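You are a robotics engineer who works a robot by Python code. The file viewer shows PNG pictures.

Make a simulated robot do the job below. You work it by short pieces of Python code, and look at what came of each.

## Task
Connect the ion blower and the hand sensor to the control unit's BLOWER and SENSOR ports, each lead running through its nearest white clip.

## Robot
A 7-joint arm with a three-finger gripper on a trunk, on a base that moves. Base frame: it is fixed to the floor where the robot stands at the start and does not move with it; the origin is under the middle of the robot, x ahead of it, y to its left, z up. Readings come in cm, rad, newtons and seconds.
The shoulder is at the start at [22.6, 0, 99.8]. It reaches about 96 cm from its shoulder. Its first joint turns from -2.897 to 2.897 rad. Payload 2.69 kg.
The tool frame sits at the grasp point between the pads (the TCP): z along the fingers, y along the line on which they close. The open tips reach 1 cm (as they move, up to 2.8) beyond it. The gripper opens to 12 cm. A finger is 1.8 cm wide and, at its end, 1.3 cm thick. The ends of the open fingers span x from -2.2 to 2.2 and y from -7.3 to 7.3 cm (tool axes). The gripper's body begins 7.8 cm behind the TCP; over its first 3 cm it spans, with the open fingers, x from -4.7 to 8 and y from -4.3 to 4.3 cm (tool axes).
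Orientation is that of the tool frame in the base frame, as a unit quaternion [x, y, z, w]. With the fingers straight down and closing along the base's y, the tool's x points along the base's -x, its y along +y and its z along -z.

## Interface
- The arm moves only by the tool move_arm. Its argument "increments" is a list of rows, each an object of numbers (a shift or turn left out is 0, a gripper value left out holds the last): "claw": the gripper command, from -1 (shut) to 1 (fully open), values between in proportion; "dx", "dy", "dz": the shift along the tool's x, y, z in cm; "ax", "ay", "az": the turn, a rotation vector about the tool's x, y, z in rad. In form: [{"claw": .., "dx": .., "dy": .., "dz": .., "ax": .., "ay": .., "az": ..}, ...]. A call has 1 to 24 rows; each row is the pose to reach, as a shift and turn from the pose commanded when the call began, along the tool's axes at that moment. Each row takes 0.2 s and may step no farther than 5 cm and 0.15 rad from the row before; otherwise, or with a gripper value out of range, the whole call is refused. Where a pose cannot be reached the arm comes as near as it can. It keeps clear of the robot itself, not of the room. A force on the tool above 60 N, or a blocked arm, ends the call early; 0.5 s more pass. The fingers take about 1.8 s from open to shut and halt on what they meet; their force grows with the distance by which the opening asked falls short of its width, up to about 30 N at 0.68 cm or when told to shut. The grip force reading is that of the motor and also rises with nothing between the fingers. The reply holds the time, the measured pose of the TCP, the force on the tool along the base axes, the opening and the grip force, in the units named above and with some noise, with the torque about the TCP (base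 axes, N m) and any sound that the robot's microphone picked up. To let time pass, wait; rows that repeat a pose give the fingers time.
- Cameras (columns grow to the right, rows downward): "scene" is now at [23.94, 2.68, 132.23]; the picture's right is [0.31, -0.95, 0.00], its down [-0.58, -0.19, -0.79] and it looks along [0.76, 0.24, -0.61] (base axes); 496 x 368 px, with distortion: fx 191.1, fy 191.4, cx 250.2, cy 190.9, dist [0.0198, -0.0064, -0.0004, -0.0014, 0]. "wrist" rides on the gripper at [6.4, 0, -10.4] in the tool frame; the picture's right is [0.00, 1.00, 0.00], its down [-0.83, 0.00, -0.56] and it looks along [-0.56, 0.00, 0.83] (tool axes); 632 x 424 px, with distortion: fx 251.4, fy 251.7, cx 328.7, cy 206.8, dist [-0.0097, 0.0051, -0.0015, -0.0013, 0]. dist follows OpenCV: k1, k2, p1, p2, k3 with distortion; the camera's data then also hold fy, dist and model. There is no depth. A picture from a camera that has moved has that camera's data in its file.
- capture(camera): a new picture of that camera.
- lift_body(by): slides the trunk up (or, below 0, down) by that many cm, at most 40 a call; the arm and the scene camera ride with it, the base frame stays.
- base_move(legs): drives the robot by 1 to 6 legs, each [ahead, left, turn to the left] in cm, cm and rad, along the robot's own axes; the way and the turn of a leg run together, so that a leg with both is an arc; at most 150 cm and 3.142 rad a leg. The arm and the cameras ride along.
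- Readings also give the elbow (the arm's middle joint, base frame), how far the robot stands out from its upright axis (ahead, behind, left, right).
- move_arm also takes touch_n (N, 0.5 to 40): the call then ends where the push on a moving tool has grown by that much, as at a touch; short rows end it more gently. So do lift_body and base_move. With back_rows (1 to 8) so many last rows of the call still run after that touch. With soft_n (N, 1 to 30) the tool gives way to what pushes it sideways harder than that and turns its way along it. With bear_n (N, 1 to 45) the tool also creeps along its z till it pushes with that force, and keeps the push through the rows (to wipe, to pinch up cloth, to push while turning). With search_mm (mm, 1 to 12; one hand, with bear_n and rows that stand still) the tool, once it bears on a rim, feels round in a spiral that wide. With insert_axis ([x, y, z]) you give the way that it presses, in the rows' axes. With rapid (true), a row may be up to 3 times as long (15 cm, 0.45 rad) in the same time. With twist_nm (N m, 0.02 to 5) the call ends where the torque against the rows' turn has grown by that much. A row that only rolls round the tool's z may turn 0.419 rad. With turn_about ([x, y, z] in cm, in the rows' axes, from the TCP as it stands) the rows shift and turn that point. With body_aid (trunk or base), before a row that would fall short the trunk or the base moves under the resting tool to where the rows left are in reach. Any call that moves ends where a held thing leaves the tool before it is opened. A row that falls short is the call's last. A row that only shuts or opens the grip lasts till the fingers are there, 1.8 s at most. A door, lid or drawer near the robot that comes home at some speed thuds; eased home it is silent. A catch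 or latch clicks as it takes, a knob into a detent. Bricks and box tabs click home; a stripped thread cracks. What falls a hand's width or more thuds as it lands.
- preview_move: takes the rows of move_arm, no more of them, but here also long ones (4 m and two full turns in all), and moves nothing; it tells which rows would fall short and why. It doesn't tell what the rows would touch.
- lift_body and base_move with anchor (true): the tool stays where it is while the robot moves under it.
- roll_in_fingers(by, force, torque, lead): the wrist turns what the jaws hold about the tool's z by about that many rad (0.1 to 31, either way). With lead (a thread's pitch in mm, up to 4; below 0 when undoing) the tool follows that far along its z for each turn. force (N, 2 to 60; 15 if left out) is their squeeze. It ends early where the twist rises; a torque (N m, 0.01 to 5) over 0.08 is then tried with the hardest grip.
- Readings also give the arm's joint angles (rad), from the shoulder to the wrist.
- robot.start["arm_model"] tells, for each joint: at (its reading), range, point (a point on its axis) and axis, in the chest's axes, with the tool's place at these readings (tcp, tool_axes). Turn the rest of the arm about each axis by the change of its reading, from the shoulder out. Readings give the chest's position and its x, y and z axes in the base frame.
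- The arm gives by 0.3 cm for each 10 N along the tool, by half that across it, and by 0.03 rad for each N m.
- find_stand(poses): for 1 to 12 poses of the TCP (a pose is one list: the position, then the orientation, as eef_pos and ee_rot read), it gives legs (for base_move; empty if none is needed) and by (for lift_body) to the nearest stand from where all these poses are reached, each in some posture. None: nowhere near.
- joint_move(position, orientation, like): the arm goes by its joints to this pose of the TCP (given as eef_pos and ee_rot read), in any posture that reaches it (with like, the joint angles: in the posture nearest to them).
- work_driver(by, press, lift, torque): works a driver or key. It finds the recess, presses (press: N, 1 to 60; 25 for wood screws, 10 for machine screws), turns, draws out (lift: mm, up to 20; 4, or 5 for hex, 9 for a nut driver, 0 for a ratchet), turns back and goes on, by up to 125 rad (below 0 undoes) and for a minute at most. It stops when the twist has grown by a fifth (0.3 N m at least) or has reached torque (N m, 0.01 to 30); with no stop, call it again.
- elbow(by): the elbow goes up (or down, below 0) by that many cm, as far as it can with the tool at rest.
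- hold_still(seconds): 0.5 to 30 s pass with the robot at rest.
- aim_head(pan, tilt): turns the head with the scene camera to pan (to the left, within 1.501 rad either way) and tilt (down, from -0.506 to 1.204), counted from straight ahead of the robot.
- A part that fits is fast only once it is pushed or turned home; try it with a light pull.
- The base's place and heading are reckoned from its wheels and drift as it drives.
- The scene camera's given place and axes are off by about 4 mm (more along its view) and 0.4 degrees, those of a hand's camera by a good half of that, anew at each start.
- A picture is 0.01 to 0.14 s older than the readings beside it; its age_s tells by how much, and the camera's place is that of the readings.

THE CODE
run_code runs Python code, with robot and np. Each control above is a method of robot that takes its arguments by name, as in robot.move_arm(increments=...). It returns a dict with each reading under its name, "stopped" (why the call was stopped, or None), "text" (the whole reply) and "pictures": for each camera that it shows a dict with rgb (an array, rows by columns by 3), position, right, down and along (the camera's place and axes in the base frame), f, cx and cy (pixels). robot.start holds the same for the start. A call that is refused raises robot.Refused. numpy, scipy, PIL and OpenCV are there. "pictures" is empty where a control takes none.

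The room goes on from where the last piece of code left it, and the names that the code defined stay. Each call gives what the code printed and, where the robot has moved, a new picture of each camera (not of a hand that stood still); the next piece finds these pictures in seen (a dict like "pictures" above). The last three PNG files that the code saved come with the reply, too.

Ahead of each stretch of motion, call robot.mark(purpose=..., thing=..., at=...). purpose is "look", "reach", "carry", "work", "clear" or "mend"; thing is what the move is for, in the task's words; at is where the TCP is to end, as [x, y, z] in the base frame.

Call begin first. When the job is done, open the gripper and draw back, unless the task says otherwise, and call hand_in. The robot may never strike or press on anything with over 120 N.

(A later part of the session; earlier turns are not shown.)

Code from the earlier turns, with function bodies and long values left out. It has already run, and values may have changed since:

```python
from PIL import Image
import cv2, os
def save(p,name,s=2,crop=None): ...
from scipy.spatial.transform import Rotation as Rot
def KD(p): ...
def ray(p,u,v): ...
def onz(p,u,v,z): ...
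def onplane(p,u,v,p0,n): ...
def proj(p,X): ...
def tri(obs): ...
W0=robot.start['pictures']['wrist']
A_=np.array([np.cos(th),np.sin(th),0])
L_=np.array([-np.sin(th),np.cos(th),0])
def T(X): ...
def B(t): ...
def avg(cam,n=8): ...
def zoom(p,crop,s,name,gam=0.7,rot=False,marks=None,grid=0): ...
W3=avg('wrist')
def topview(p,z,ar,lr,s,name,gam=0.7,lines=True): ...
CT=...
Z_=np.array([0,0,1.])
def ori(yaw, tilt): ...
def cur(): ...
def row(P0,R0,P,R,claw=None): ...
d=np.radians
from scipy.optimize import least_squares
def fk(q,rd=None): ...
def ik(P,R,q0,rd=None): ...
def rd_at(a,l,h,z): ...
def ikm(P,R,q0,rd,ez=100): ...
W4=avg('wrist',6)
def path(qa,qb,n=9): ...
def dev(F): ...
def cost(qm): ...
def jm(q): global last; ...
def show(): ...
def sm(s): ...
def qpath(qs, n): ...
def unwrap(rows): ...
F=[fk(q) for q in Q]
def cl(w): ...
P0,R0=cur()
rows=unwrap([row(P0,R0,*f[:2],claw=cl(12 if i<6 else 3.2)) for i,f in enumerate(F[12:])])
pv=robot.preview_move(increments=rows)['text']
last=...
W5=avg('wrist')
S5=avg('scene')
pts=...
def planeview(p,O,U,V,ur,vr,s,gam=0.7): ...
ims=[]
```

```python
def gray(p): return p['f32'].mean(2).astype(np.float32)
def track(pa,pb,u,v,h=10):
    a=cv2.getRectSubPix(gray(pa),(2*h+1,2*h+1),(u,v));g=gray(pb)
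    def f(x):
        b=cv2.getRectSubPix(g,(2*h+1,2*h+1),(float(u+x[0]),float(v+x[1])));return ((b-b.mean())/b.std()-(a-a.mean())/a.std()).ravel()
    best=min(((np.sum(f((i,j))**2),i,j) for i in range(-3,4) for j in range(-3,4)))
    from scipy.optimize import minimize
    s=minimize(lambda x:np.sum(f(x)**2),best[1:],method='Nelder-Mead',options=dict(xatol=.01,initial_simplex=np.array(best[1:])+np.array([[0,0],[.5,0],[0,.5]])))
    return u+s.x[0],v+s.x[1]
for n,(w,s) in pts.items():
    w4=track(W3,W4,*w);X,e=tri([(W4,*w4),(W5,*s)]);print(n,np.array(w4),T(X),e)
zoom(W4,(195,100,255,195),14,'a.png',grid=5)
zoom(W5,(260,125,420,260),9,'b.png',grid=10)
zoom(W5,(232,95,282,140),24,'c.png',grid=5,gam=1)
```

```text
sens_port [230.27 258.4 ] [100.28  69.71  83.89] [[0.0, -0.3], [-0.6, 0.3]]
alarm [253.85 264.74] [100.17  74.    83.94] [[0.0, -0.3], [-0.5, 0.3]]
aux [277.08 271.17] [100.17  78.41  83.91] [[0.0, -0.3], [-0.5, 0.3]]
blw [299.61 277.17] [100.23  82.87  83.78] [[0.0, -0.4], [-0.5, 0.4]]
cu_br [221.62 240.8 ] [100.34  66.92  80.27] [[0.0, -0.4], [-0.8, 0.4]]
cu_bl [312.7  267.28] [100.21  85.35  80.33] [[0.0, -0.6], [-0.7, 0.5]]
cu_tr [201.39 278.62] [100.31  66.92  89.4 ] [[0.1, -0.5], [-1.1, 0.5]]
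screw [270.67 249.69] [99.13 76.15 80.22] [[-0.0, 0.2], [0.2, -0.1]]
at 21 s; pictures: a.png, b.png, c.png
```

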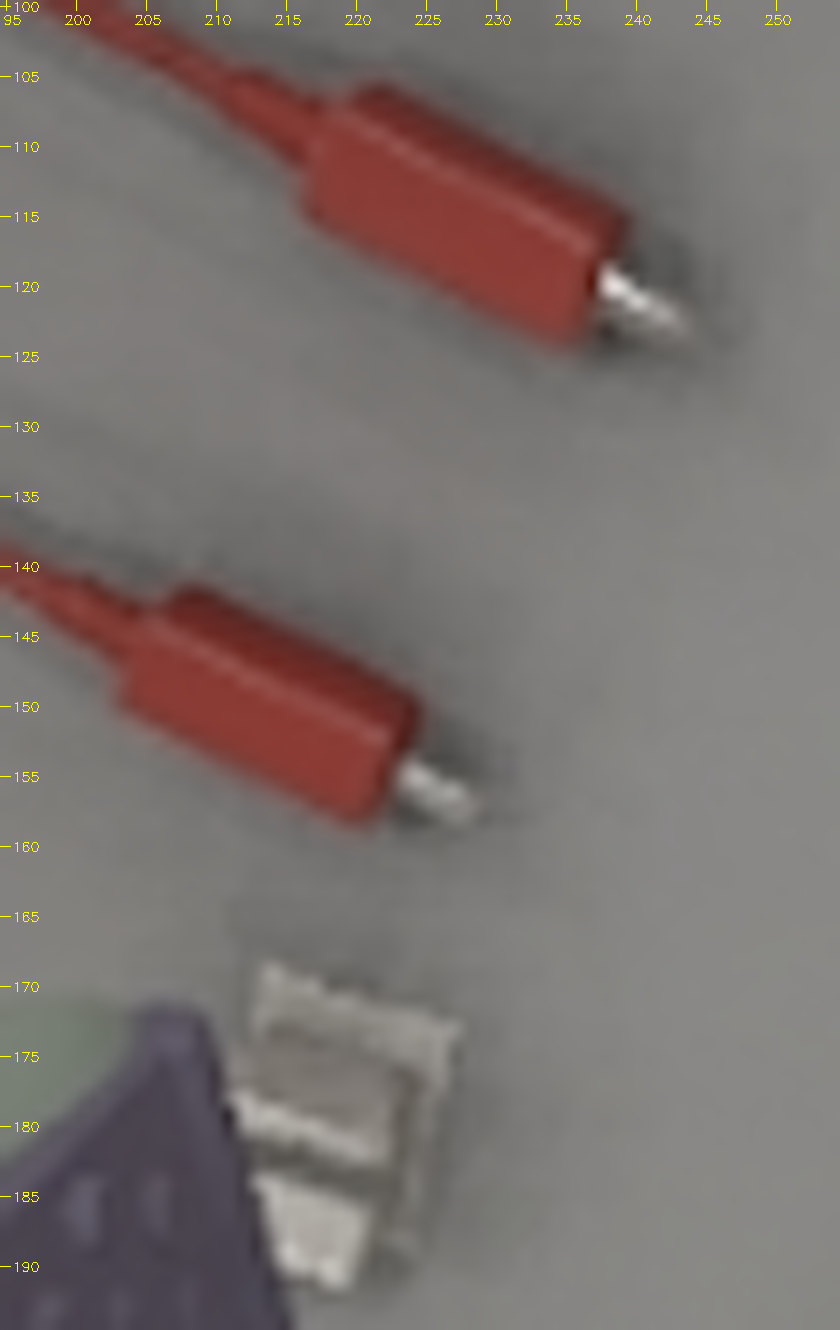

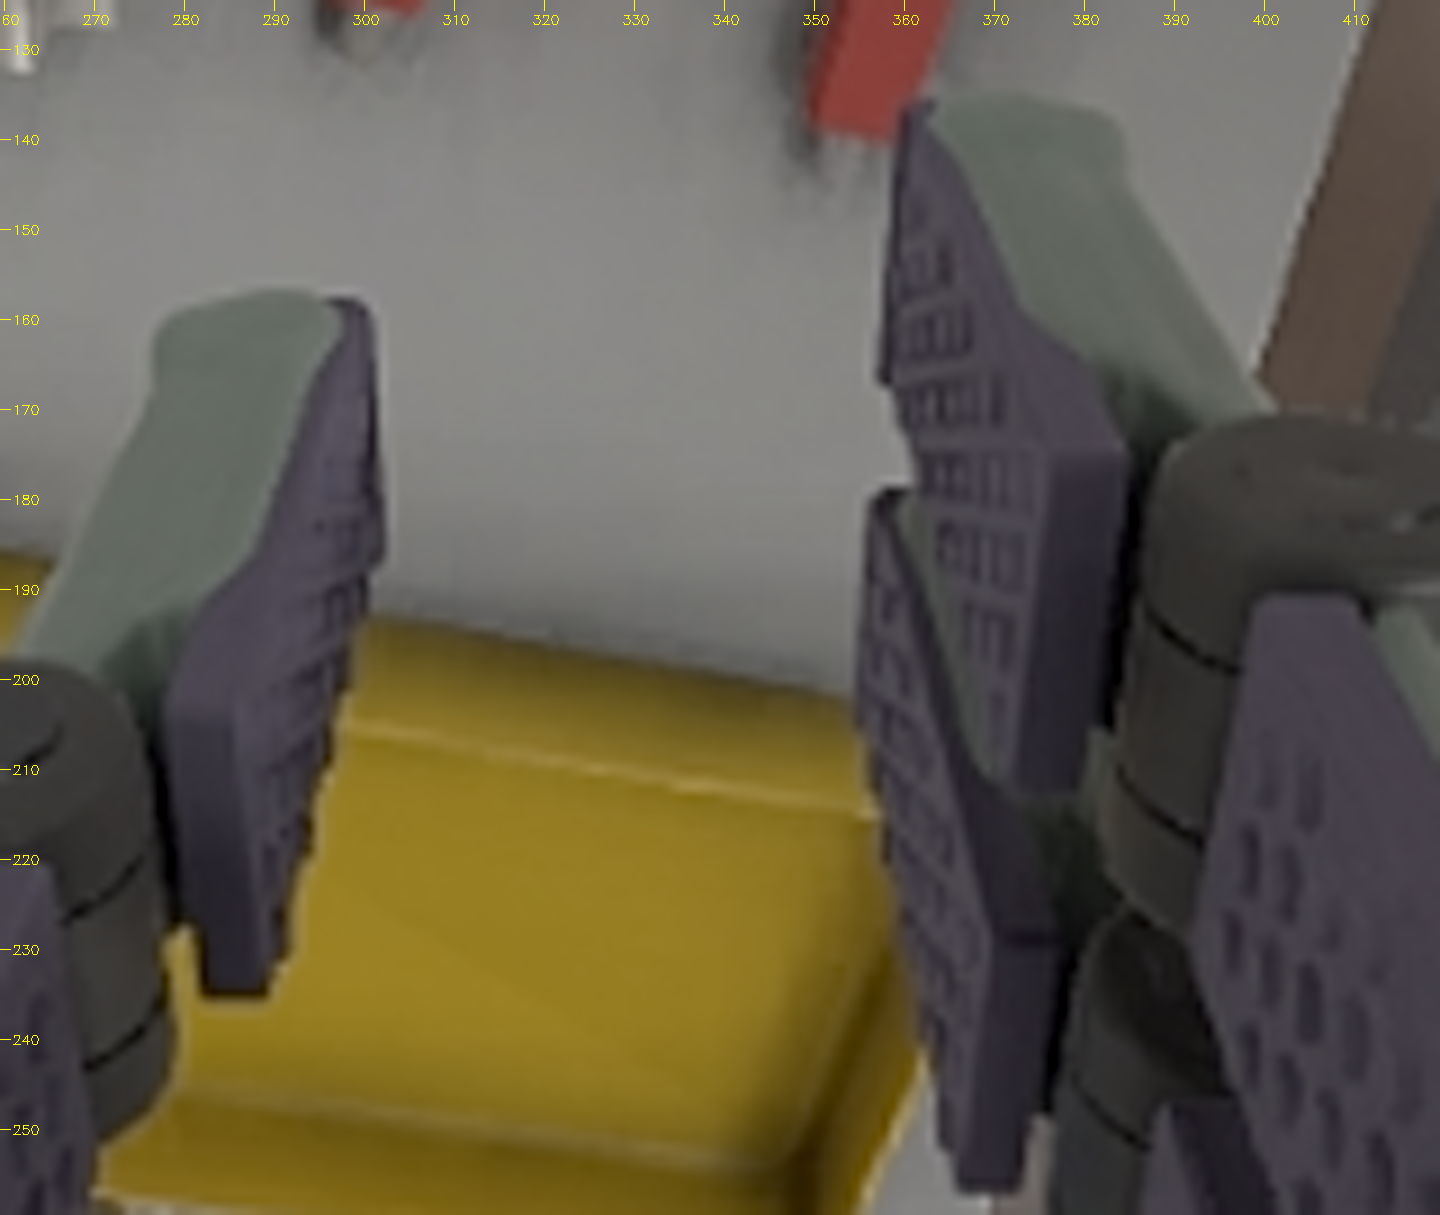

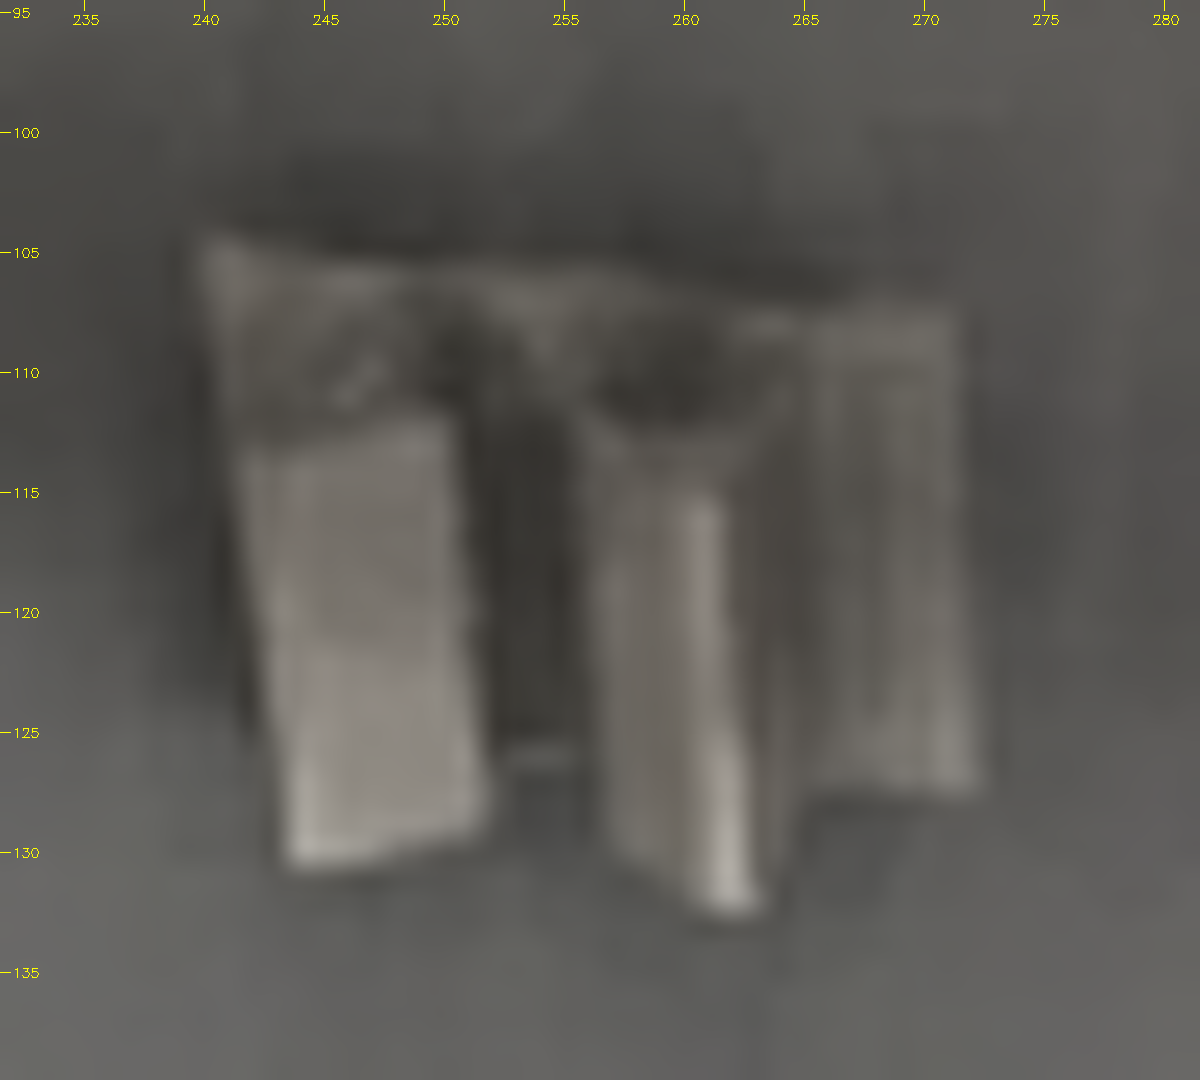

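```python
pp=dict(rf_rf=((202.6,149.8),(299,97.5)),rf_ff=((220,159),(294.8,123.8)),rf_fn=((222.7,152),(305.8,126)),rf_rn=((205,143.7),(311,100)),
rn_rf=((215.8,115),(355.5,114.3)),rn_ff=((235,125),(349.3,138.5)),rn_rn=((219,107.5),(367.5,117)),
cb_nr=((213.3,168.3),(271.5,107)),cb_nl=((227.3,172.5),(272.4,127.6)),lipn_r=((211,178),(261,114.8)),lipn_l=((222,182),(262.3,132.6)),lipf_l=((219.3,191.5),(243.5,130.8)))
for n,(w,s) in pp.items():
    X,e=tri([(W4,*w),(W5,*s)]);print(n,T(X),e)
for (u,v,x) in [(300.7,158.3,.85),(302.2,186.5,-.85),(359.7,136.5,2.15),(357.2,166.8,.45),(356,179.5,-.45)]:
    print(x,onplane(CT,u,v,[x-0.1,0,0],[1,0,0]),onplane(CT,u,v,[0,0,2.7],[0,0,1]))
```

```text
rf_rf [82.85 61.49 81.13] [[-0.0, -0.1], [-0.1, 0.1]]
rf_ff [83.21 64.11 81.29] [[-0.1, -0.2], [-0.3, 0.2]]
rf_fn [82.05 64.27 81.14] [[-0.0, -0.0], [-0.1, 0.1]]
rf_rn [81.72 61.64 81.11] [[-0.2, -0.6], [-0.7, 0.5]]
rn_rf [77.08 62.49 81.17] [[-0.0, -0.1], [-0.1, 0.1]]
rn_ff [77.34 65.15 81.24] [[-0.2, -0.4], [-0.4, 0.3]]
rn_rn [75.86 62.68 81.17] [[-0.3, -0.7], [-0.7, 0.5]]
cb_nr [85.8  63.09 80.14] [[-0.1, -0.5], [-0.6, 0.5]]
cb_nl [85.74 65.28 80.12] [[-0.0, -0.1], [-0.1, 0.1]]
lipn_r [86.61 63.44 81.68] [[-0.2, -0.7], [-0.9, 0.6]]
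lipn_l [86.52 65.18 81.91] [[-0.1, -0.5], [-0.7, 0.5]]
lipf_l [88.38 65.12 82.  ] [[-0.0, -0.2], [-0.3, 0.2]]
0.85 [ 0.75 -1.56  2.85] [ 0.81 -1.54  2.7 ]
-0.85 [-0.95 -1.55  2.65] [-0.98 -1.55  2.7 ]
2.15 [2.05 1.66 2.73] [2.06 1.66 2.7 ]
0.45 [0.35 1.63 2.62] [0.32 1.64 2.7 ]
-0.45 [-0.55  1.64  2.81] [-0.49  1.63  2.7 ]
at 21 s; pictures: none, as the robot has not moved
```

```python
from scipy.spatial.transform import RotationSpline
from scipy.interpolate import PchipInterpolator
def plan(wps,v=3.5,w=0.12,nmin=3):
    P0,R0=cur();Ps=np.array([P0]+[p for p,_ in wps]);Rs=[R0]+[r for _,r in wps]
    rv=np.array([Rot.from_matrix(R0.T@r).as_rotvec() for r in Rs])
    seg=np.maximum(np.linalg.norm(np.diff(Ps,axis=0),axis=1)/v,np.linalg.norm(np.diff(rv,axis=0),axis=1)/w)+1e-6
    t=np.r_[0,np.cumsum(seg)];f=PchipInterpolator(t,np.c_[np.array([T(p) for p in Ps]),rv])
    tt=np.linspace(0,t[-1],600);X=f(tt)
    ds=np.maximum(np.linalg.norm(np.diff(X[:,:3],axis=0),axis=1)/v,np.linalg.norm(np.diff(X[:,3:],axis=0),axis=1)/w)+1e-9
    S=np.r_[0,np.cumsum(ds)];n=int(max(nmin,np.ceil(S[-1])+2))
    vel=np.ones(n);vel[0]=.45;vel[-1]=.35
    if n>4: vel[-2]=.7;vel[1]=.85
    s=np.cumsum(vel)/vel.sum()*S[-1]
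    X=f(np.interp(s,S,tt))
    return [(B(x[:3]),R0@Rot.from_rotvec(x[3:]).as_matrix()) for x in X]
def run(poses,width=None,check=True,**kw):
    global last
    ws=width if isinstance(width,(list,tuple)) else [width]*len(poses)
    for i in range(0,len(poses),24):
        P0,R0=cur()
        rows=unwrap([row(P0,R0,p,r,None if w_ is None else (-1 if w_<=0 else cl(w_))) for (p,r),w_ in zip(poses[i:i+24],ws[i:i+24])])
        if check:
            pv=robot.preview_move(increments=rows)['text']
            if not pv.startswith('every'): raise RuntimeError(pv)
        last=robot.move_arm(increments=rows,**kw)
        if last['stopped']: break
    show()
def go(wps,width=None,v=3.5,w=0.12,nmin=3,**kw): run(plan(wps,v,w,nmin),width,**kw)
def mark(purpose,thing,P): robot.mark(purpose=purpose,thing=thing,at=[round(float(x),1) for x in P])
ZT=80.1
def grasp_pose(front,yaw,tilt,over=0.17,clear=0.12):
    # front: (a,l) of the body's front face
    f=np.array([np.cos(yaw),np.sin(yaw)]);k=2.2*np.cos(tilt)+2.8*np.sin(tilt)+over
    c=np.array(front)-k*f
    return B([c[0],c[1],ZT+clear+2.8*np.cos(tilt)+2.2*np.sin(tilt)]),ori(yaw,tilt)
Pk,Rk=grasp_pose((82.6,64.15),d(82.6),d(5));print(T(Pk))
mark("reach","red lead's far plug",Pk)
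go([(Pk+[0,0,3.0],Rk)],width=3.2)
W6=avg('wrist');zoom(W6,(200,60,440,240),6,'a.png',grid=10)
```

```text
[82.26 61.57 83.2 ]
t 22.7 stop None TCP [82.42 61.38 86.32] z [ 0.01  0.08 -1.  ] x [-0.13 -0.99 -0.08] F [-1.27 -0.3   0.1 ] w 3.15 gf 0.0 
  q [1.546, 1.855, -1.422, 2.178, 1.909, -1.449, -0.227] elbow [ 66.56  26.92 110.09]
  >> joints allow a turn about the tool's z of: [0.698, -2.793]
at 23 s; pictures: scene, wrist, a.png
```

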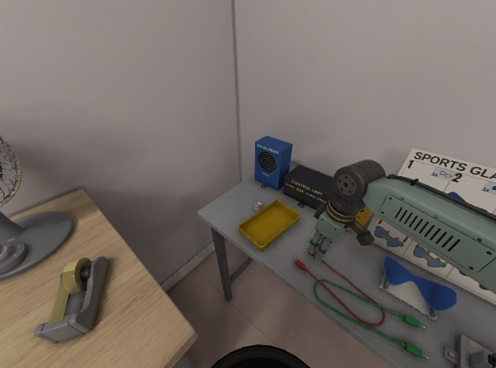

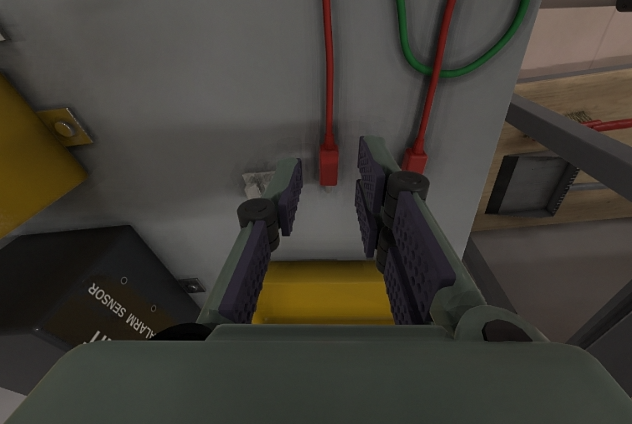

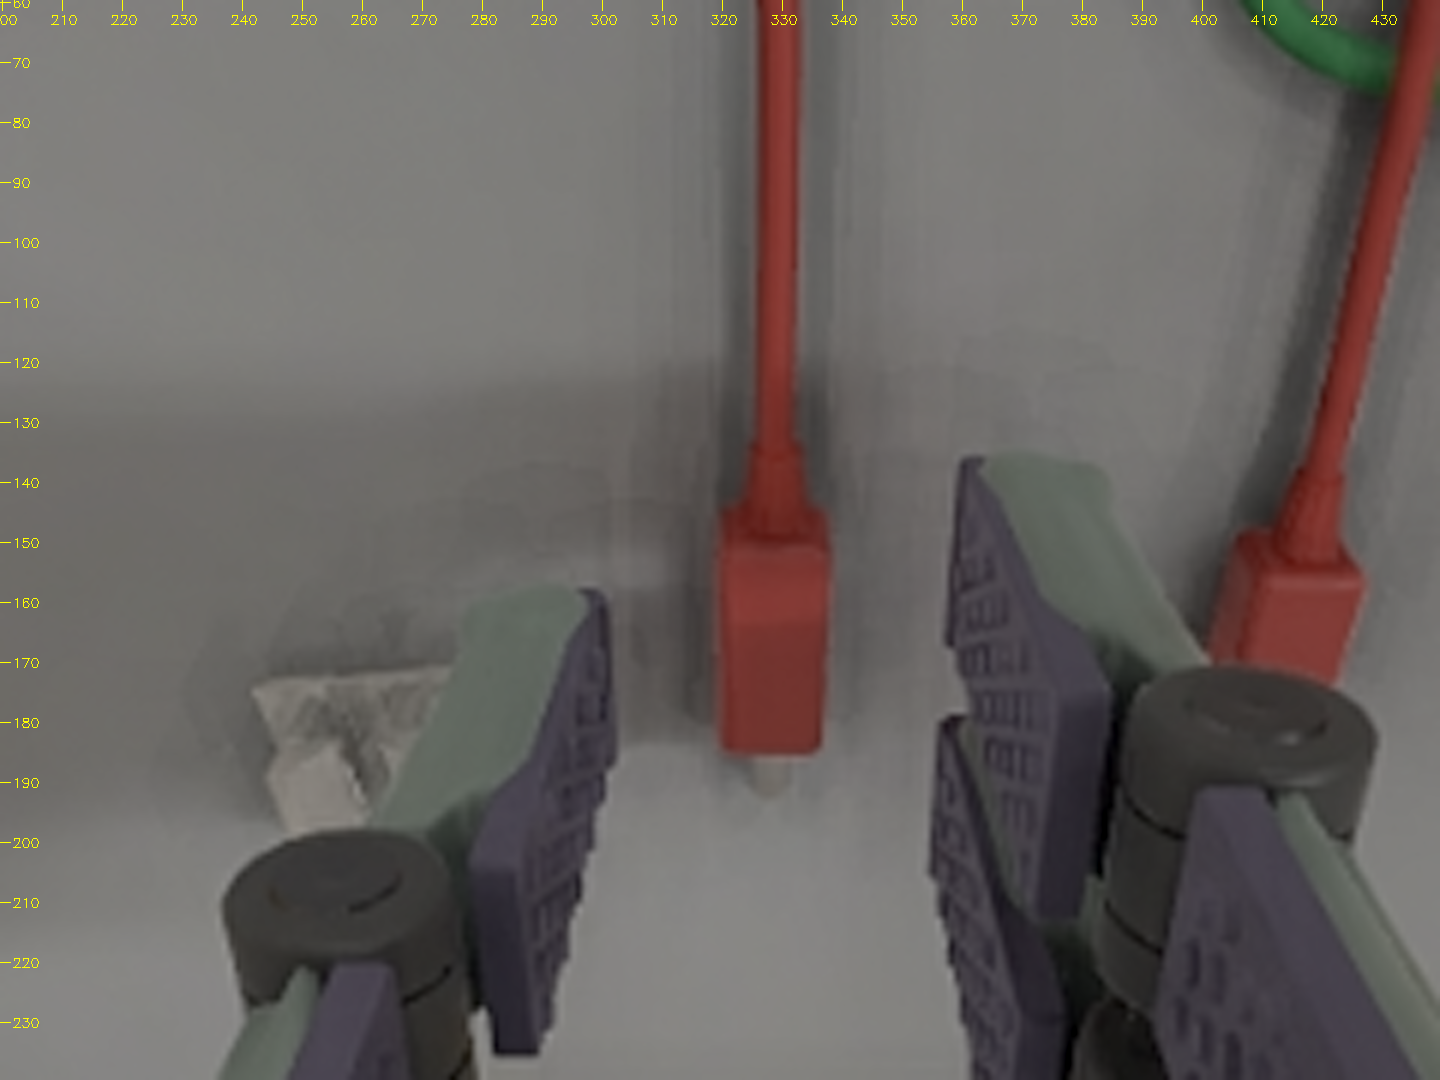

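```python
for n,w in dict(rf_rf=(319.2,150.3),rf_rn=(338,150.3),rf_ff=(319.8,185.3),rf_fn=(336.6,185.3)).items():
    X,e=tri([(W5,*pp[n][1]),(W6,*w)]);X2,e2=tri([(W4,*pp[n][0]),(W5,*pp[n][1]),(W6,*w)]);print(n,T(X),e,T(X2),e2,T(onz(W6,*w,81.2)))
zoom(W6,(20,95,230,330),5,'a.png',grid=10)
zoom(W5,(50,10,200,140),8,'b.png',grid=10)
```

```text
rf_rf [82.9  61.7  80.39] [[-0.0, 0.0], [0.0, -0.0]] [82.86 61.46 81.05] [[-0.0, -0.3], [-0.2, -0.4], [-0.2, 1.0]] [82.82 61.32 81.2 ]
rf_rn [81.65 61.72 80.69] [[0.2, 0.0], [-0.3, 0.1]] [81.7  61.61 81.06] [[-0.3, -0.9], [-0.4, 0.1], [-0.9, 1.2]] [81.63 61.47 81.2 ]
rf_ff [83.25 64.39 80.57] [[-0.0, 0.0], [0.0, -0.0]] [83.22 64.09 81.17] [[0.0, -0.5], [-0.3, -0.5], [-0.4, 1.2]] [83.17 63.97 81.2 ]
rf_fn [82.04 64.43 80.74] [[0.2, 0.0], [-0.3, 0.1]] [82.04 64.25 81.09] [[0.0, -0.3], [0.1, -0.3], [-0.5, 0.7]] [82.   64.12 81.2 ]
at 23 s; pictures: a.png, b.png
```

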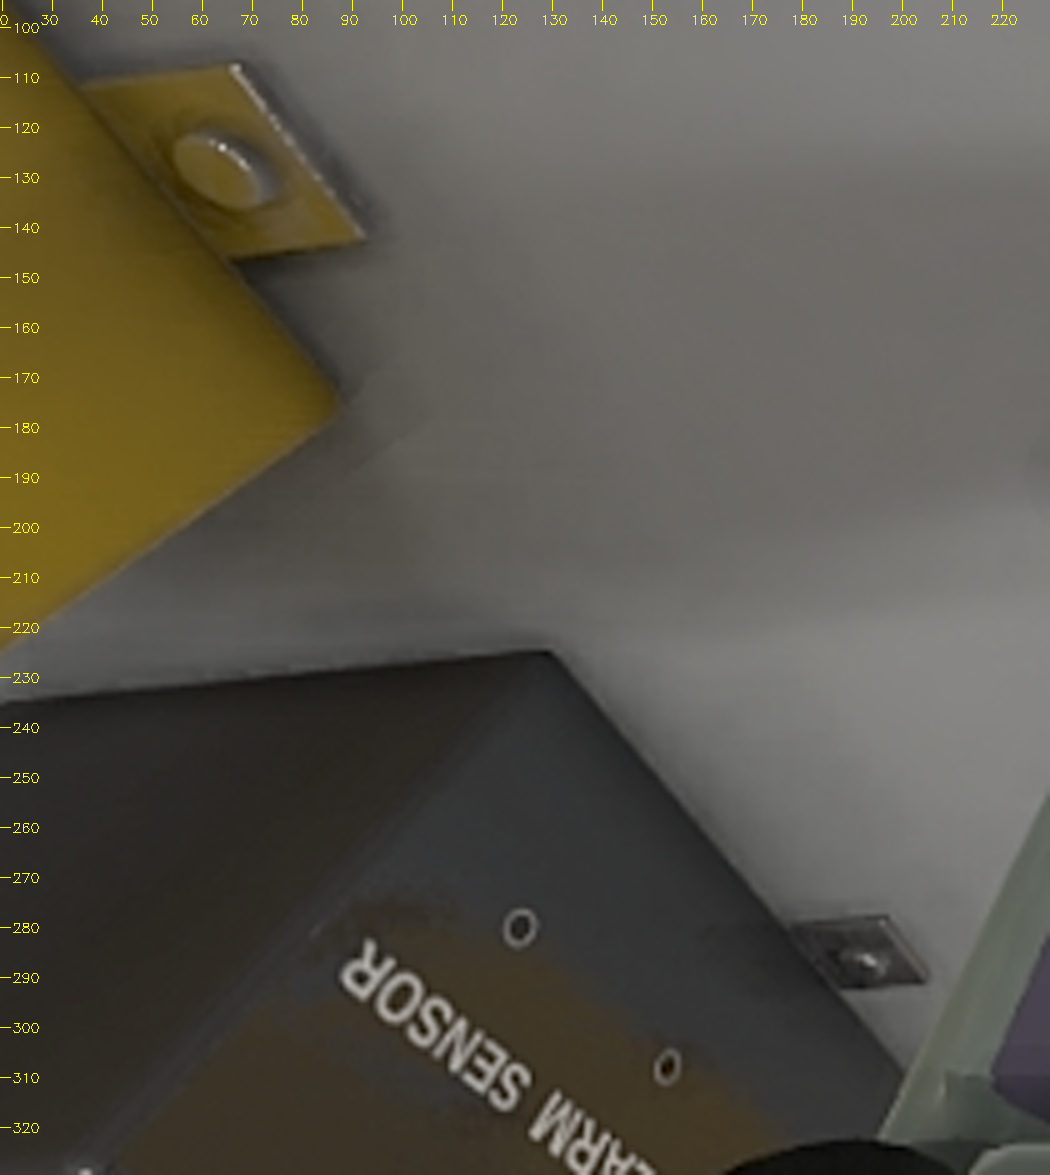

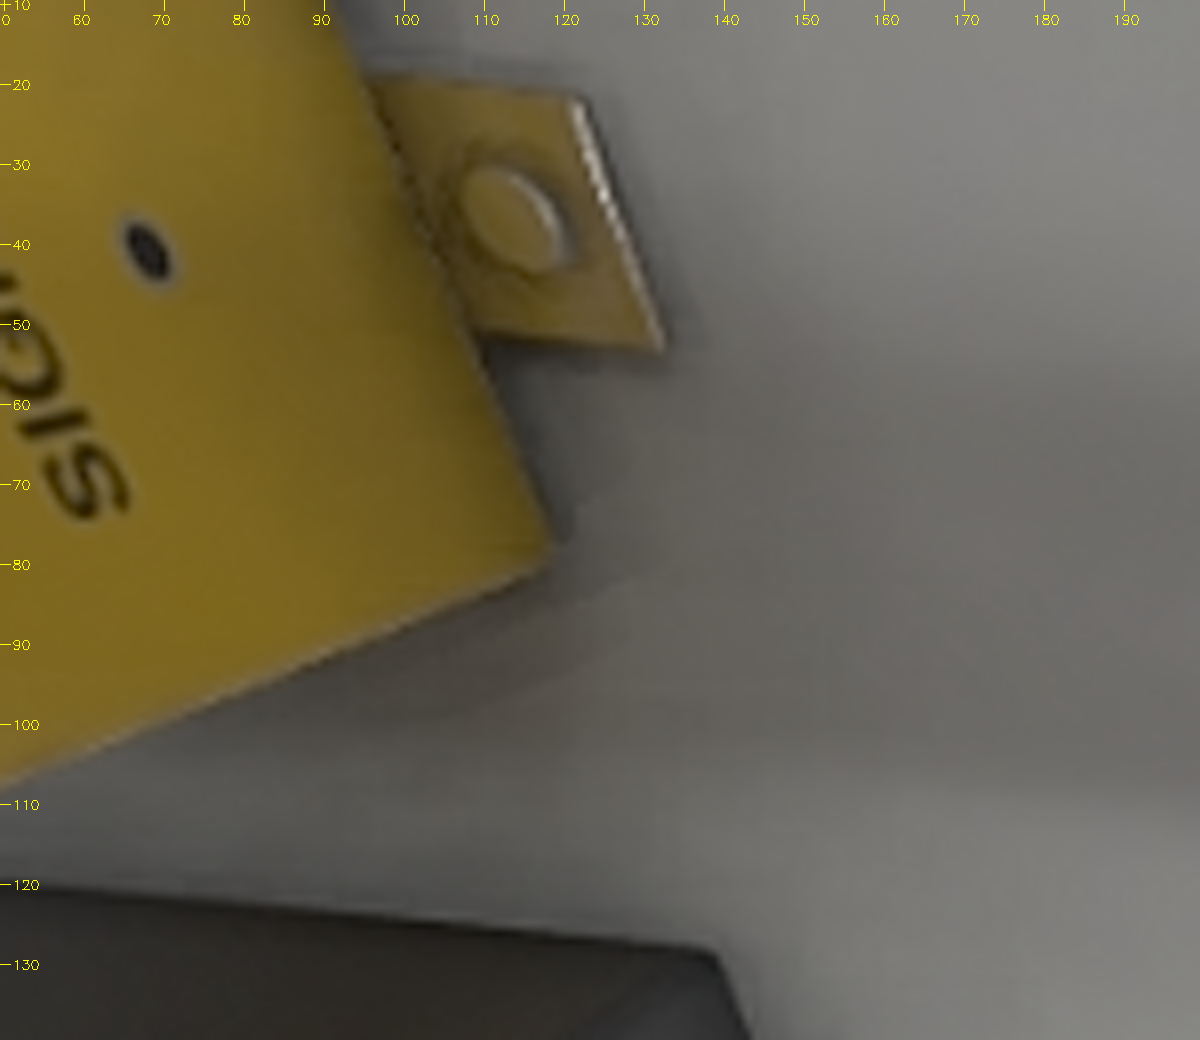

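```python
VW=dict(W4=W4,W5=W5,W6=W6)
OBS={}
def ob(n,**k): OBS.setdefault(n,{}).update(k)
for n,(w,s) in pts.items():
    if n!='screw': ob(n,W4=track(W3,W4,*w),W5=s)
for n,(w,s) in pp.items():
    if n in('rf_rf','rf_ff','rf_fn','rf_rn','cb_nr','cb_nl','lipn_l','lipf_l'): ob(n,W4=w,W5=s)
ob('rf_rf',W6=(319.2,150.3));ob('rf_rn',W6=(338,150.3));ob('rf_ff',W6=(319.8,185.3));ob('rf_fn',W6=(336.6,185.3))
ob('sens_port',W6=(123.6,280.0));ob('alarm',W6=(153,307.7));ob('cu_br',W6=(130,224.7))
ob('tab1',W5=(122,21),W6=(66.8,107));ob('tab2',W5=(132.6,53.3),W6=(93.2,142.6));ob('sens_bl',W5=(119,79),W6=(88.3,175.5))
ob('cb_fr',W5=(239.8,104.3),W6=(241.3,174.5))
def corr(p,x):
    M=np.stack([p['right'],p['down'],p['along']],1);M2=M@Rot.from_rotvec(x[3:6]).as_matrix()
    q=dict(p);q['position']=p['position']+M@x[:3];q['right'],q['down'],q['along']=M2.T;return q
FING=[((209.3,173),(.87,-6,1.0)),((217.5,201.5),(-.87,-6,1.0)),((455.5,150.3),(2.17,6,1.0)),((446.3,182),(.43,6,1.0)),((441.8,196.5),(-.43,6,1.0)),((433.8,222.5),(-2.17,6,1.0))]
FING2=[((300.7,158.3),(.87,-1.6)),((302.2,186.5),(-.87,-1.6)),((359.7,136.5),(2.17,1.6)),((357.2,166.8),(.43,1.6)),((356,179.5),(-.43,1.6))]
def bundle(vs=0.04,vr=0.0012,verbose=True):
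    names=[n for n in OBS if len(OBS[n])>1];views=list(VW)
    X0=np.array([tri([(VW[k],*uv) for k,uv in OBS[n].items()])[0] for n in names])
    def f(x):
        h=x[:6];dz=x[6:8];V=x[8:8+6*len(views)].reshape(-1,6);X=x[8+6*len(views):].reshape(-1,3)
        r=[h[:3]/0.2,h[3:]/0.004,dz/0.1,(V[:,:3]/vs).ravel(),(V[:,3:]/vr).ravel()]
        for j,k in enumerate(views):
            idx=[i for i,n in enumerate(names) if k in OBS[n]]
            if idx: r.append(((proj(corr(VW[k],h+V[j]),X[idx])-np.array([OBS[names[i]][k] for i in idx]))/0.4).ravel())
        c=corr(CT,h)
        r.append(((proj(c,[np.array(X_)+[0,0,dz[0]] for _,X_ in FING])-np.array([u for u,_ in FING]))/1.0).ravel())
        r.append(((proj(c,[list(X_)+[2.72+dz[1]] for _,X_ in FING2])-np.array([u for u,_ in FING2]))/1.0).ravel())
        return np.concatenate(r)
    s=least_squares(f,np.r_[np.zeros(8+6*len(views)),X0.ravel()],loss='soft_l1',f_scale=1.5)
    X=s.x[8+6*len(views):].reshape(-1,3);cov=np.linalg.inv(s.jac.T@s.jac);sd=np.sqrt(np.diag(cov))
    if verbose:
        print('rms',np.sqrt(np.mean(s.fun**2)),'h',s.x[:3],np.degrees(s.x[3:6]),'sd',sd[:3],np.degrees(sd[3:6]),'dz',s.x[6:8])
        for i,n in enumerate(names): print(' ',n,T(X[i]),sd[8+6*len(views)+3*i:][:3])
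    return s.x[:6],dict(zip(names,X)),dict(zip(views,s.x[8:8+6*len(views)].reshape(-1,6)))
H,PT,VC=bundle()
```

```text
rms 0.4338788201423971 h [-0.07 -0.06 -0.07] [ 0.17  0.11 -0.11] sd [0.05 0.06 0.08] [0.15 0.16 0.14] dz [-0.05  0.05]
  sens_port [100.53  69.75  83.46] [0.12 0.09 0.15]
  alarm [100.43  74.07  83.5 ] [0.13 0.1  0.15]
  aux [100.36  78.51  83.52] [0.15 0.11 0.17]
  blw [100.4   83.01  83.38] [0.16 0.12 0.18]
  cu_br [100.63  66.94  79.69] [0.14 0.09 0.18]
  cu_bl [100.38  85.53  79.85] [0.18 0.14 0.21]
  cu_tr [100.5   66.92  89.1 ] [0.13 0.08 0.14]
  rf_rf [82.91 61.39 80.77] [0.05 0.06 0.15]
  rf_ff [83.25 64.04 80.91] [0.05 0.07 0.14]
  rf_fn [82.06 64.2  80.86] [0.05 0.07 0.14]
  rf_rn [81.7  61.53 80.77] [0.05 0.06 0.15]
  cb_nr [85.86 63.   79.73] [0.07 0.07 0.18]
  cb_nl [85.81 65.22 79.75] [0.07 0.07 0.17]
  lipn_l [86.58 65.12 81.53] [0.07 0.07 0.16]
  lipf_l [88.47 65.07 81.63] [0.08 0.07 0.17]
  tab1 [98.56 57.07 79.55] [0.15 0.07 0.2 ]
  tab2 [98.62 59.5  79.52] [0.17 0.07 0.21]
  sens_bl [100.78  61.91  79.59] [0.19 0.08 0.21]
  cb_fr [89.05 63.01 79.91] [0.15 0.1  0.29]
at 23 s; pictures: none, as the robot has not moved
```

```python
ZT=79.65
Pk,Rk=grasp_pose((82.65,64.1),d(82.6),d(5),clear=0);print(T(Pk))
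P0,R0=cur()
poses=[(P0+(Pk+[0,0,.55]-P0)*s,Rk) for s in(.17,.37,.57,.75,.9,1)]+[(Pk+[0,0,z],Rk) for z in np.arange(.43,-.6,-.1)]
run(poses,width=3.2,touch_n=2.5)
P,R=cur();print('tip corner z',(P+R@[2.2,0,2.72])[2])
W7=avg('wrist',4);zoom(W7,(240,100,420,240),7,'a.png',grid=10)
```

```text
[82.31 61.52 82.63]
t 25.0 stop stopped in row 8: the force on the tool changed by as much as was asked; the commanded pose now lies on the row's line, as far along as the tool got TCP [82.2  61.63 83.06] z [ 0.01  0.09 -1.  ] x [-0.13 -0.99 -0.09] F [-0.03  0.1   1.2 ] w 3.15 gf 0.1 
  q [1.539, 1.819, -1.496, 2.21, 1.831, -1.395, -0.204] elbow [ 66.97  26.7  108.85]
  >> joints allow a turn about the tool's z of: [1.222, -2.793]
  >> stopped in row 8: the force on the tool changed by as much as was asked; the commanded pose now lies on the row's line, as far along as the tool got
tip corner z 80.1555728041226
at 25 s; pictures: scene, wrist, a.png
```

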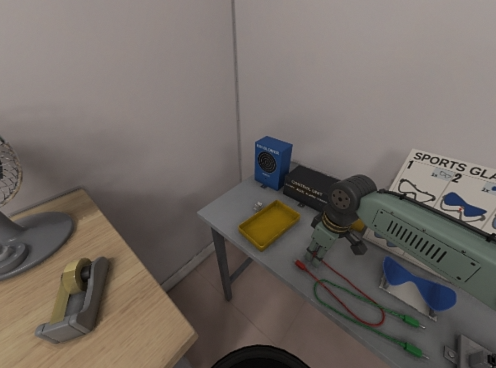

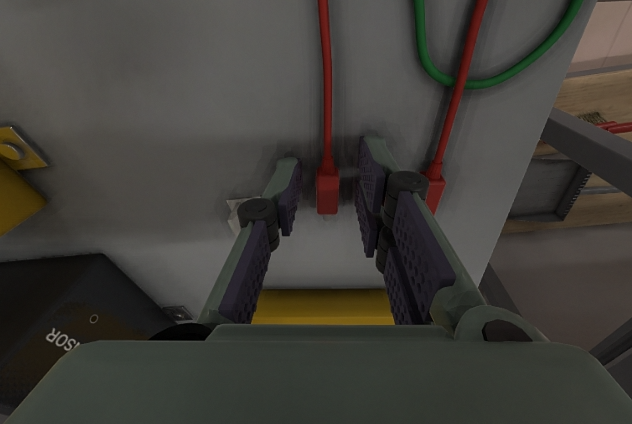

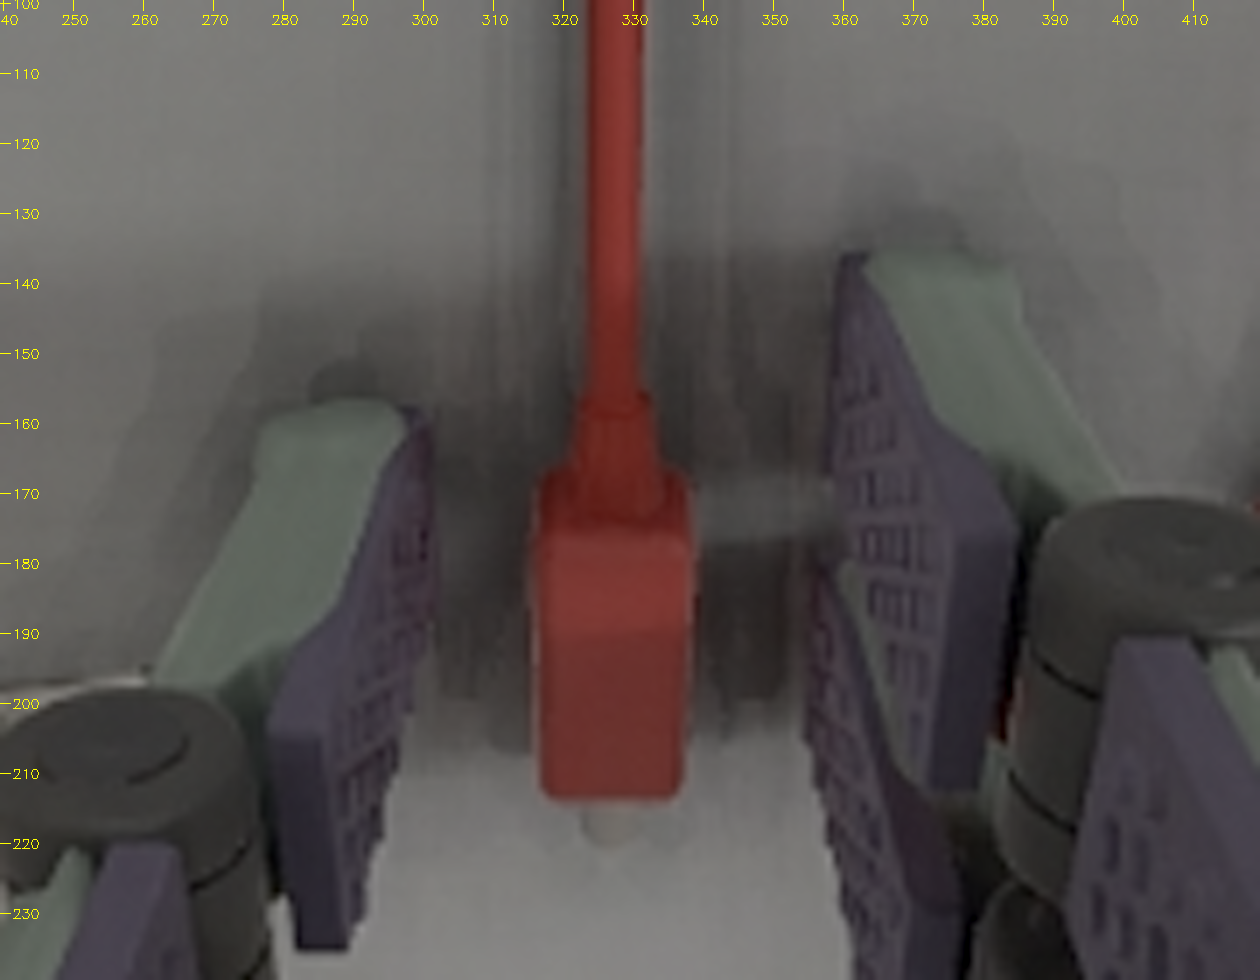

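```python
W7=avg('wrist',8)
zoom(W7,(0,115,200,335),5,'a.png',grid=10)
VW['W7']=W7
ob('rf_rf',W7=(315.6,175.6));ob('rf_rn',W7=(338.5,175.6));ob('rf_ff',W7=(316.6,213.8));ob('rf_fn',W7=(337,213.8))
for n in('tab1','tab2','sens_bl','cu_br','sens_port'): print(n,proj(corr(W7,H),PT[n]))
```

```text
tab1 [[ 13.2 121.8]]
tab2 [[ 50.41 162.23]]
sens_bl [[ 49.38 198.45]]
cu_br [[102.68 250.35]]
sens_port [[ 93.8  314.79]]
at 25 s; pictures: a.png
```

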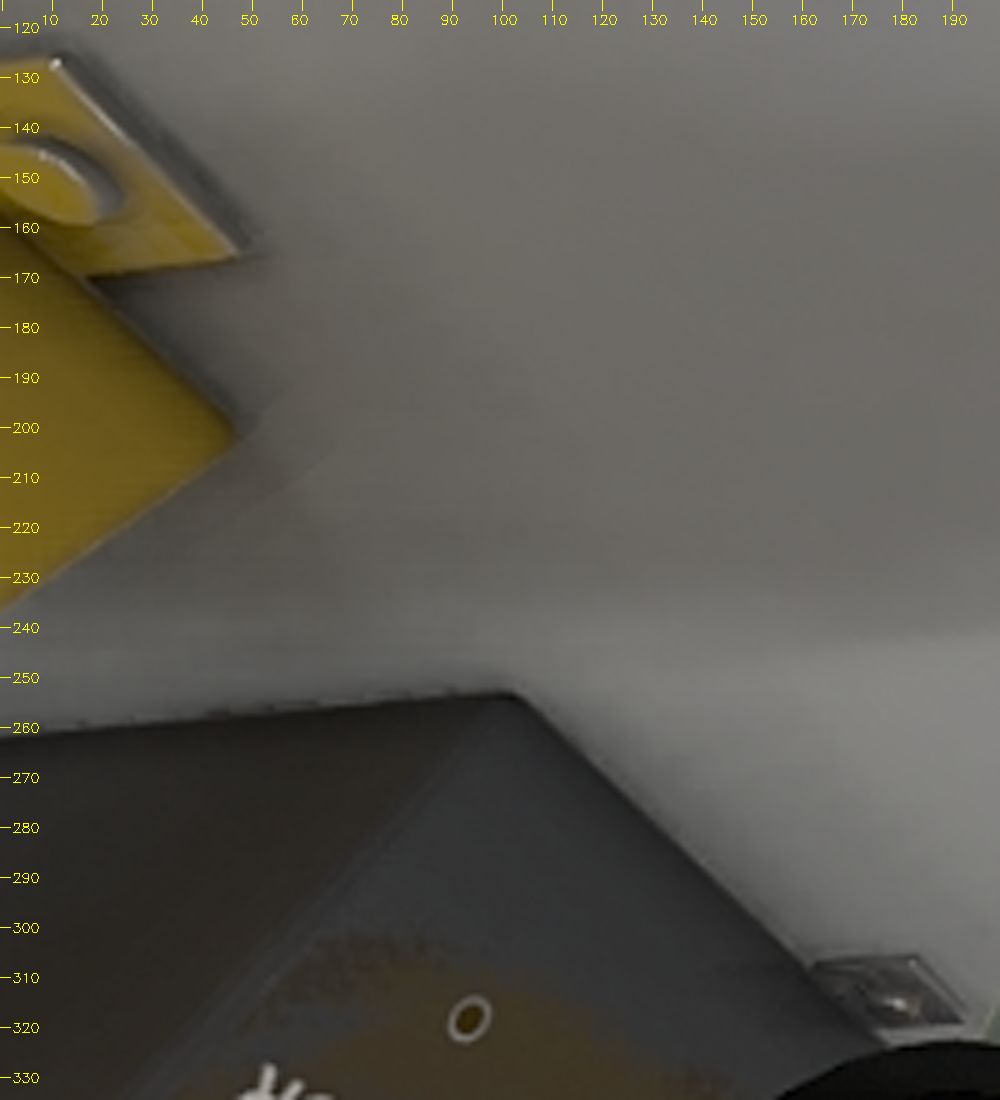

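```python
ob('tab1',W7=(11,126));ob('tab2',W7=(47.8,165.8));ob('sens_bl',W7=(47.5,202));ob('cu_br',W7=(103,253));ob('sens_port',W7=(93.4,318.2))
ZP={}  # name -> (height above table, sigma)
for n in('cu_br','cu_bl','sens_bl'): ZP[n]=(0.04,0.06)
for n in('tab1','tab2','cb_nr','cb_nl','cb_fr'): ZP[n]=(0.15,0.08)
SAMEZ=[['sens_port','alarm','aux','blw'],['rf_rf','rf_rn','rf_ff','rf_fn']]
SAMEA=[['sens_port','alarm','aux','blw']]
def bundle(vs=0.1,vr=0.003,verbose=True):
    names=[n for n in OBS if len(OBS[n])>1];views=list(VW);ix={n:i for i,n in enumerate(names)}
    X0=np.array([PT[n] if n in PT else tri([(VW[k],*uv) for k,uv in OBS[n].items()])[0] for n in names])
    IDX=[[i for i,n in enumerate(names) if k in OBS[n]] for k in views]
    UV=[np.array([OBS[names[i]][k] for i in idx]) for k,idx in zip(views,IDX)]
    o=9+6*len(views)
    def f(x):
        h=x[:6];dz=x[6:8];zt=80.08+x[8];V=x[9:o].reshape(-1,6);X=x[o:].reshape(-1,3)
        r=[h[:3]/0.2,h[3:]/0.004,dz/0.1,x[8:9]/0.08,(V[:,:3]/vs).ravel(),(V[:,3:]/vr).ravel()]
        for j,k in enumerate(views):
            if IDX[j]: r.append(((proj(corr(VW[k],h+V[j]),X[IDX[j]])-UV[j])/0.4).ravel())
        c=corr(CT,h)
        r.append(((proj(c,[np.array(X_)+[0,0,dz[0]] for _,X_ in FING])-np.array([u for u,_ in FING]))/1.0).ravel())
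        r.append(((proj(c,[list(X_)+[2.72+dz[1]] for _,X_ in FING2])-np.array([u for u,_ in FING2]))/1.0).ravel())
        r.append(np.array([(X[ix[n],2]-zt-z)/s_ for n,(z,s_) in ZP.items() if n in ix]))
        for g in SAMEZ: z=X[[ix[n] for n in g if n in ix],2];r.append((z-z.mean())/0.02)
        for g in SAMEA: z=X[[ix[n] for n in g if n in ix]]@A_;r.append((z-z.mean())/0.05)
        return np.concatenate(r)
    s=least_squares(f,np.r_[np.zeros(o),X0.ravel()],loss='soft_l1',f_scale=1.5)
    X=s.x[o:].reshape(-1,3);cov=np.linalg.inv(s.jac.T@s.jac);sd=np.sqrt(np.diag(cov))
    if verbose:
        print('rms',np.sqrt(np.mean(s.fun**2)),'h',s.x[:3],np.degrees(s.x[3:6]),'sd',sd[:3],np.degrees(sd[3:6]),'dz',s.x[6:8],'table',80.08+s.x[8])
        for k,v in zip(views,s.x[9:o].reshape(-1,6)): print(' ',k,v[:3],np.degrees(v[3:]))
        for i,n in enumerate(names): print(' ',n,T(X[i]),sd[o+3*i:][:3])
    return s.x[:6],dict(zip(names,X)),dict(zip(views,s.x[9:o].reshape(-1,6)))
H,PT,VC=bundle()
ps=[robot.capture(camera='wrist')['pictures']['wrist'] for i in range(6)]
np.set_printoptions(precision=4);print(np.array([np.r_[p['position'],p['along']] for p in ps]));np.set_printoptions(precision=2)
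```

```text
rms 0.4764960064711589 h [-0.02 -0.06 -0.11] [ 0.07 -0.08 -0.1 ] sd [0.05 0.06 0.07] [0.16 0.17 0.14] dz [-0.09  0.01] table 80.0270382091291
  W4 [-0.02  0.02  0.03] [0.04 0.05 0.  ]
  W5 [ 0.04 -0.02  0.02] [-0.11 -0.01  0.14]
  W6 [ 0.02  0.12 -0.11] [ 0.   -0.04 -0.22]
  W7 [-0.02 -0.01  0.01] [ 0.05 -0.04  0.1 ]
  sens_port [100.33  69.6   83.82] [0.14 0.1  0.09]
  alarm [100.29  73.95  83.82] [0.14 0.11 0.1 ]
  aux [100.27  78.36  83.82] [0.15 0.12 0.1 ]
  blw [100.26  82.76  83.81] [0.16 0.14 0.1 ]
  cu_br [100.45  66.85  80.05] [0.14 0.1  0.1 ]
  cu_bl [100.37  85.4   80.09] [0.19 0.15 0.1 ]
  cu_tr [100.36  66.82  89.33] [0.16 0.1  0.11]
  rf_rf [82.89 61.34 81.1 ] [0.07 0.08 0.1 ]
  rf_ff [83.25 64.03 81.11] [0.08 0.09 0.1 ]
  rf_fn [82.03 64.18 81.11] [0.07 0.09 0.1 ]
  rf_rn [81.67 61.49 81.1 ] [0.07 0.08 0.1 ]
  cb_nr [85.78 62.95 80.14] [0.09 0.09 0.11]
  cb_nl [85.74 65.16 80.14] [0.09 0.09 0.1 ]
  lipn_l [86.52 65.07 81.84] [0.1  0.09 0.13]
  lipf_l [88.4  65.01 81.94] [0.1  0.09 0.13]
  tab1 [98.19 57.05 80.13] [0.13 0.1  0.1 ]
  tab2 [98.21 59.39 80.16] [0.13 0.1  0.1 ]
  sens_bl [100.46  61.8   80.1 ] [0.14 0.1  0.1 ]
  cb_fr [89.   63.   80.18] [0.1  0.09 0.11]
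[[93.98   26.81   92.82    0.2662  0.568  -0.7787]
 [93.98   26.81   92.82    0.2662  0.568  -0.7787]
 [93.98   26.81   92.82    0.2662  0.568  -0.7787]
 [93.98   26.81   92.82    0.2662  0.568  -0.7787]
 [93.98   26.81   92.82    0.2662  0.568  -0.7787]
 [93.98   26.81   92.82    0.2662  0.568  -0.7787]]
at 25 s; pictures: none, as the robot has not moved
```

```python
ZT=80.05
CC=corr(CT,H)
P,R=cur()
for n in('rf_rf','rf_rn','rf_ff','rf_fn'): print(n,R.T@(PT[n]-P))
Pg1=P+[0,0,0.15]-0.0*R[:,1]
run([(Pg1,R)]*4,width=0)
W8=avg('wrist',6);zoom(W8,(270,120,400,240),10,'a.png',grid=10)
```

```text
rf_rf [ 0.37 -0.71  1.93]
rf_rn [0.37 0.51 1.93]
rf_ff [-2.34 -0.73  2.16]
rf_fn [-2.32  0.5   2.16]
t 25.9 stop None TCP [82.22 61.58 83.27] z [ 0.01  0.09 -1.  ] x [-0.13 -0.99 -0.09] F [-0.54  0.04 -0.1 ] w 1.34 gf 28.4 
  q [1.539, 1.82, -1.492, 2.21, 1.834, -1.396, -0.204] elbow [ 66.97  26.84 109.02]
  >> mean force: [0.11, 0.15, 0.07]
  >> joints allow a turn about the tool's z of: [1.222, -2.793]
at 26 s; pictures: scene, wrist, a.png
```

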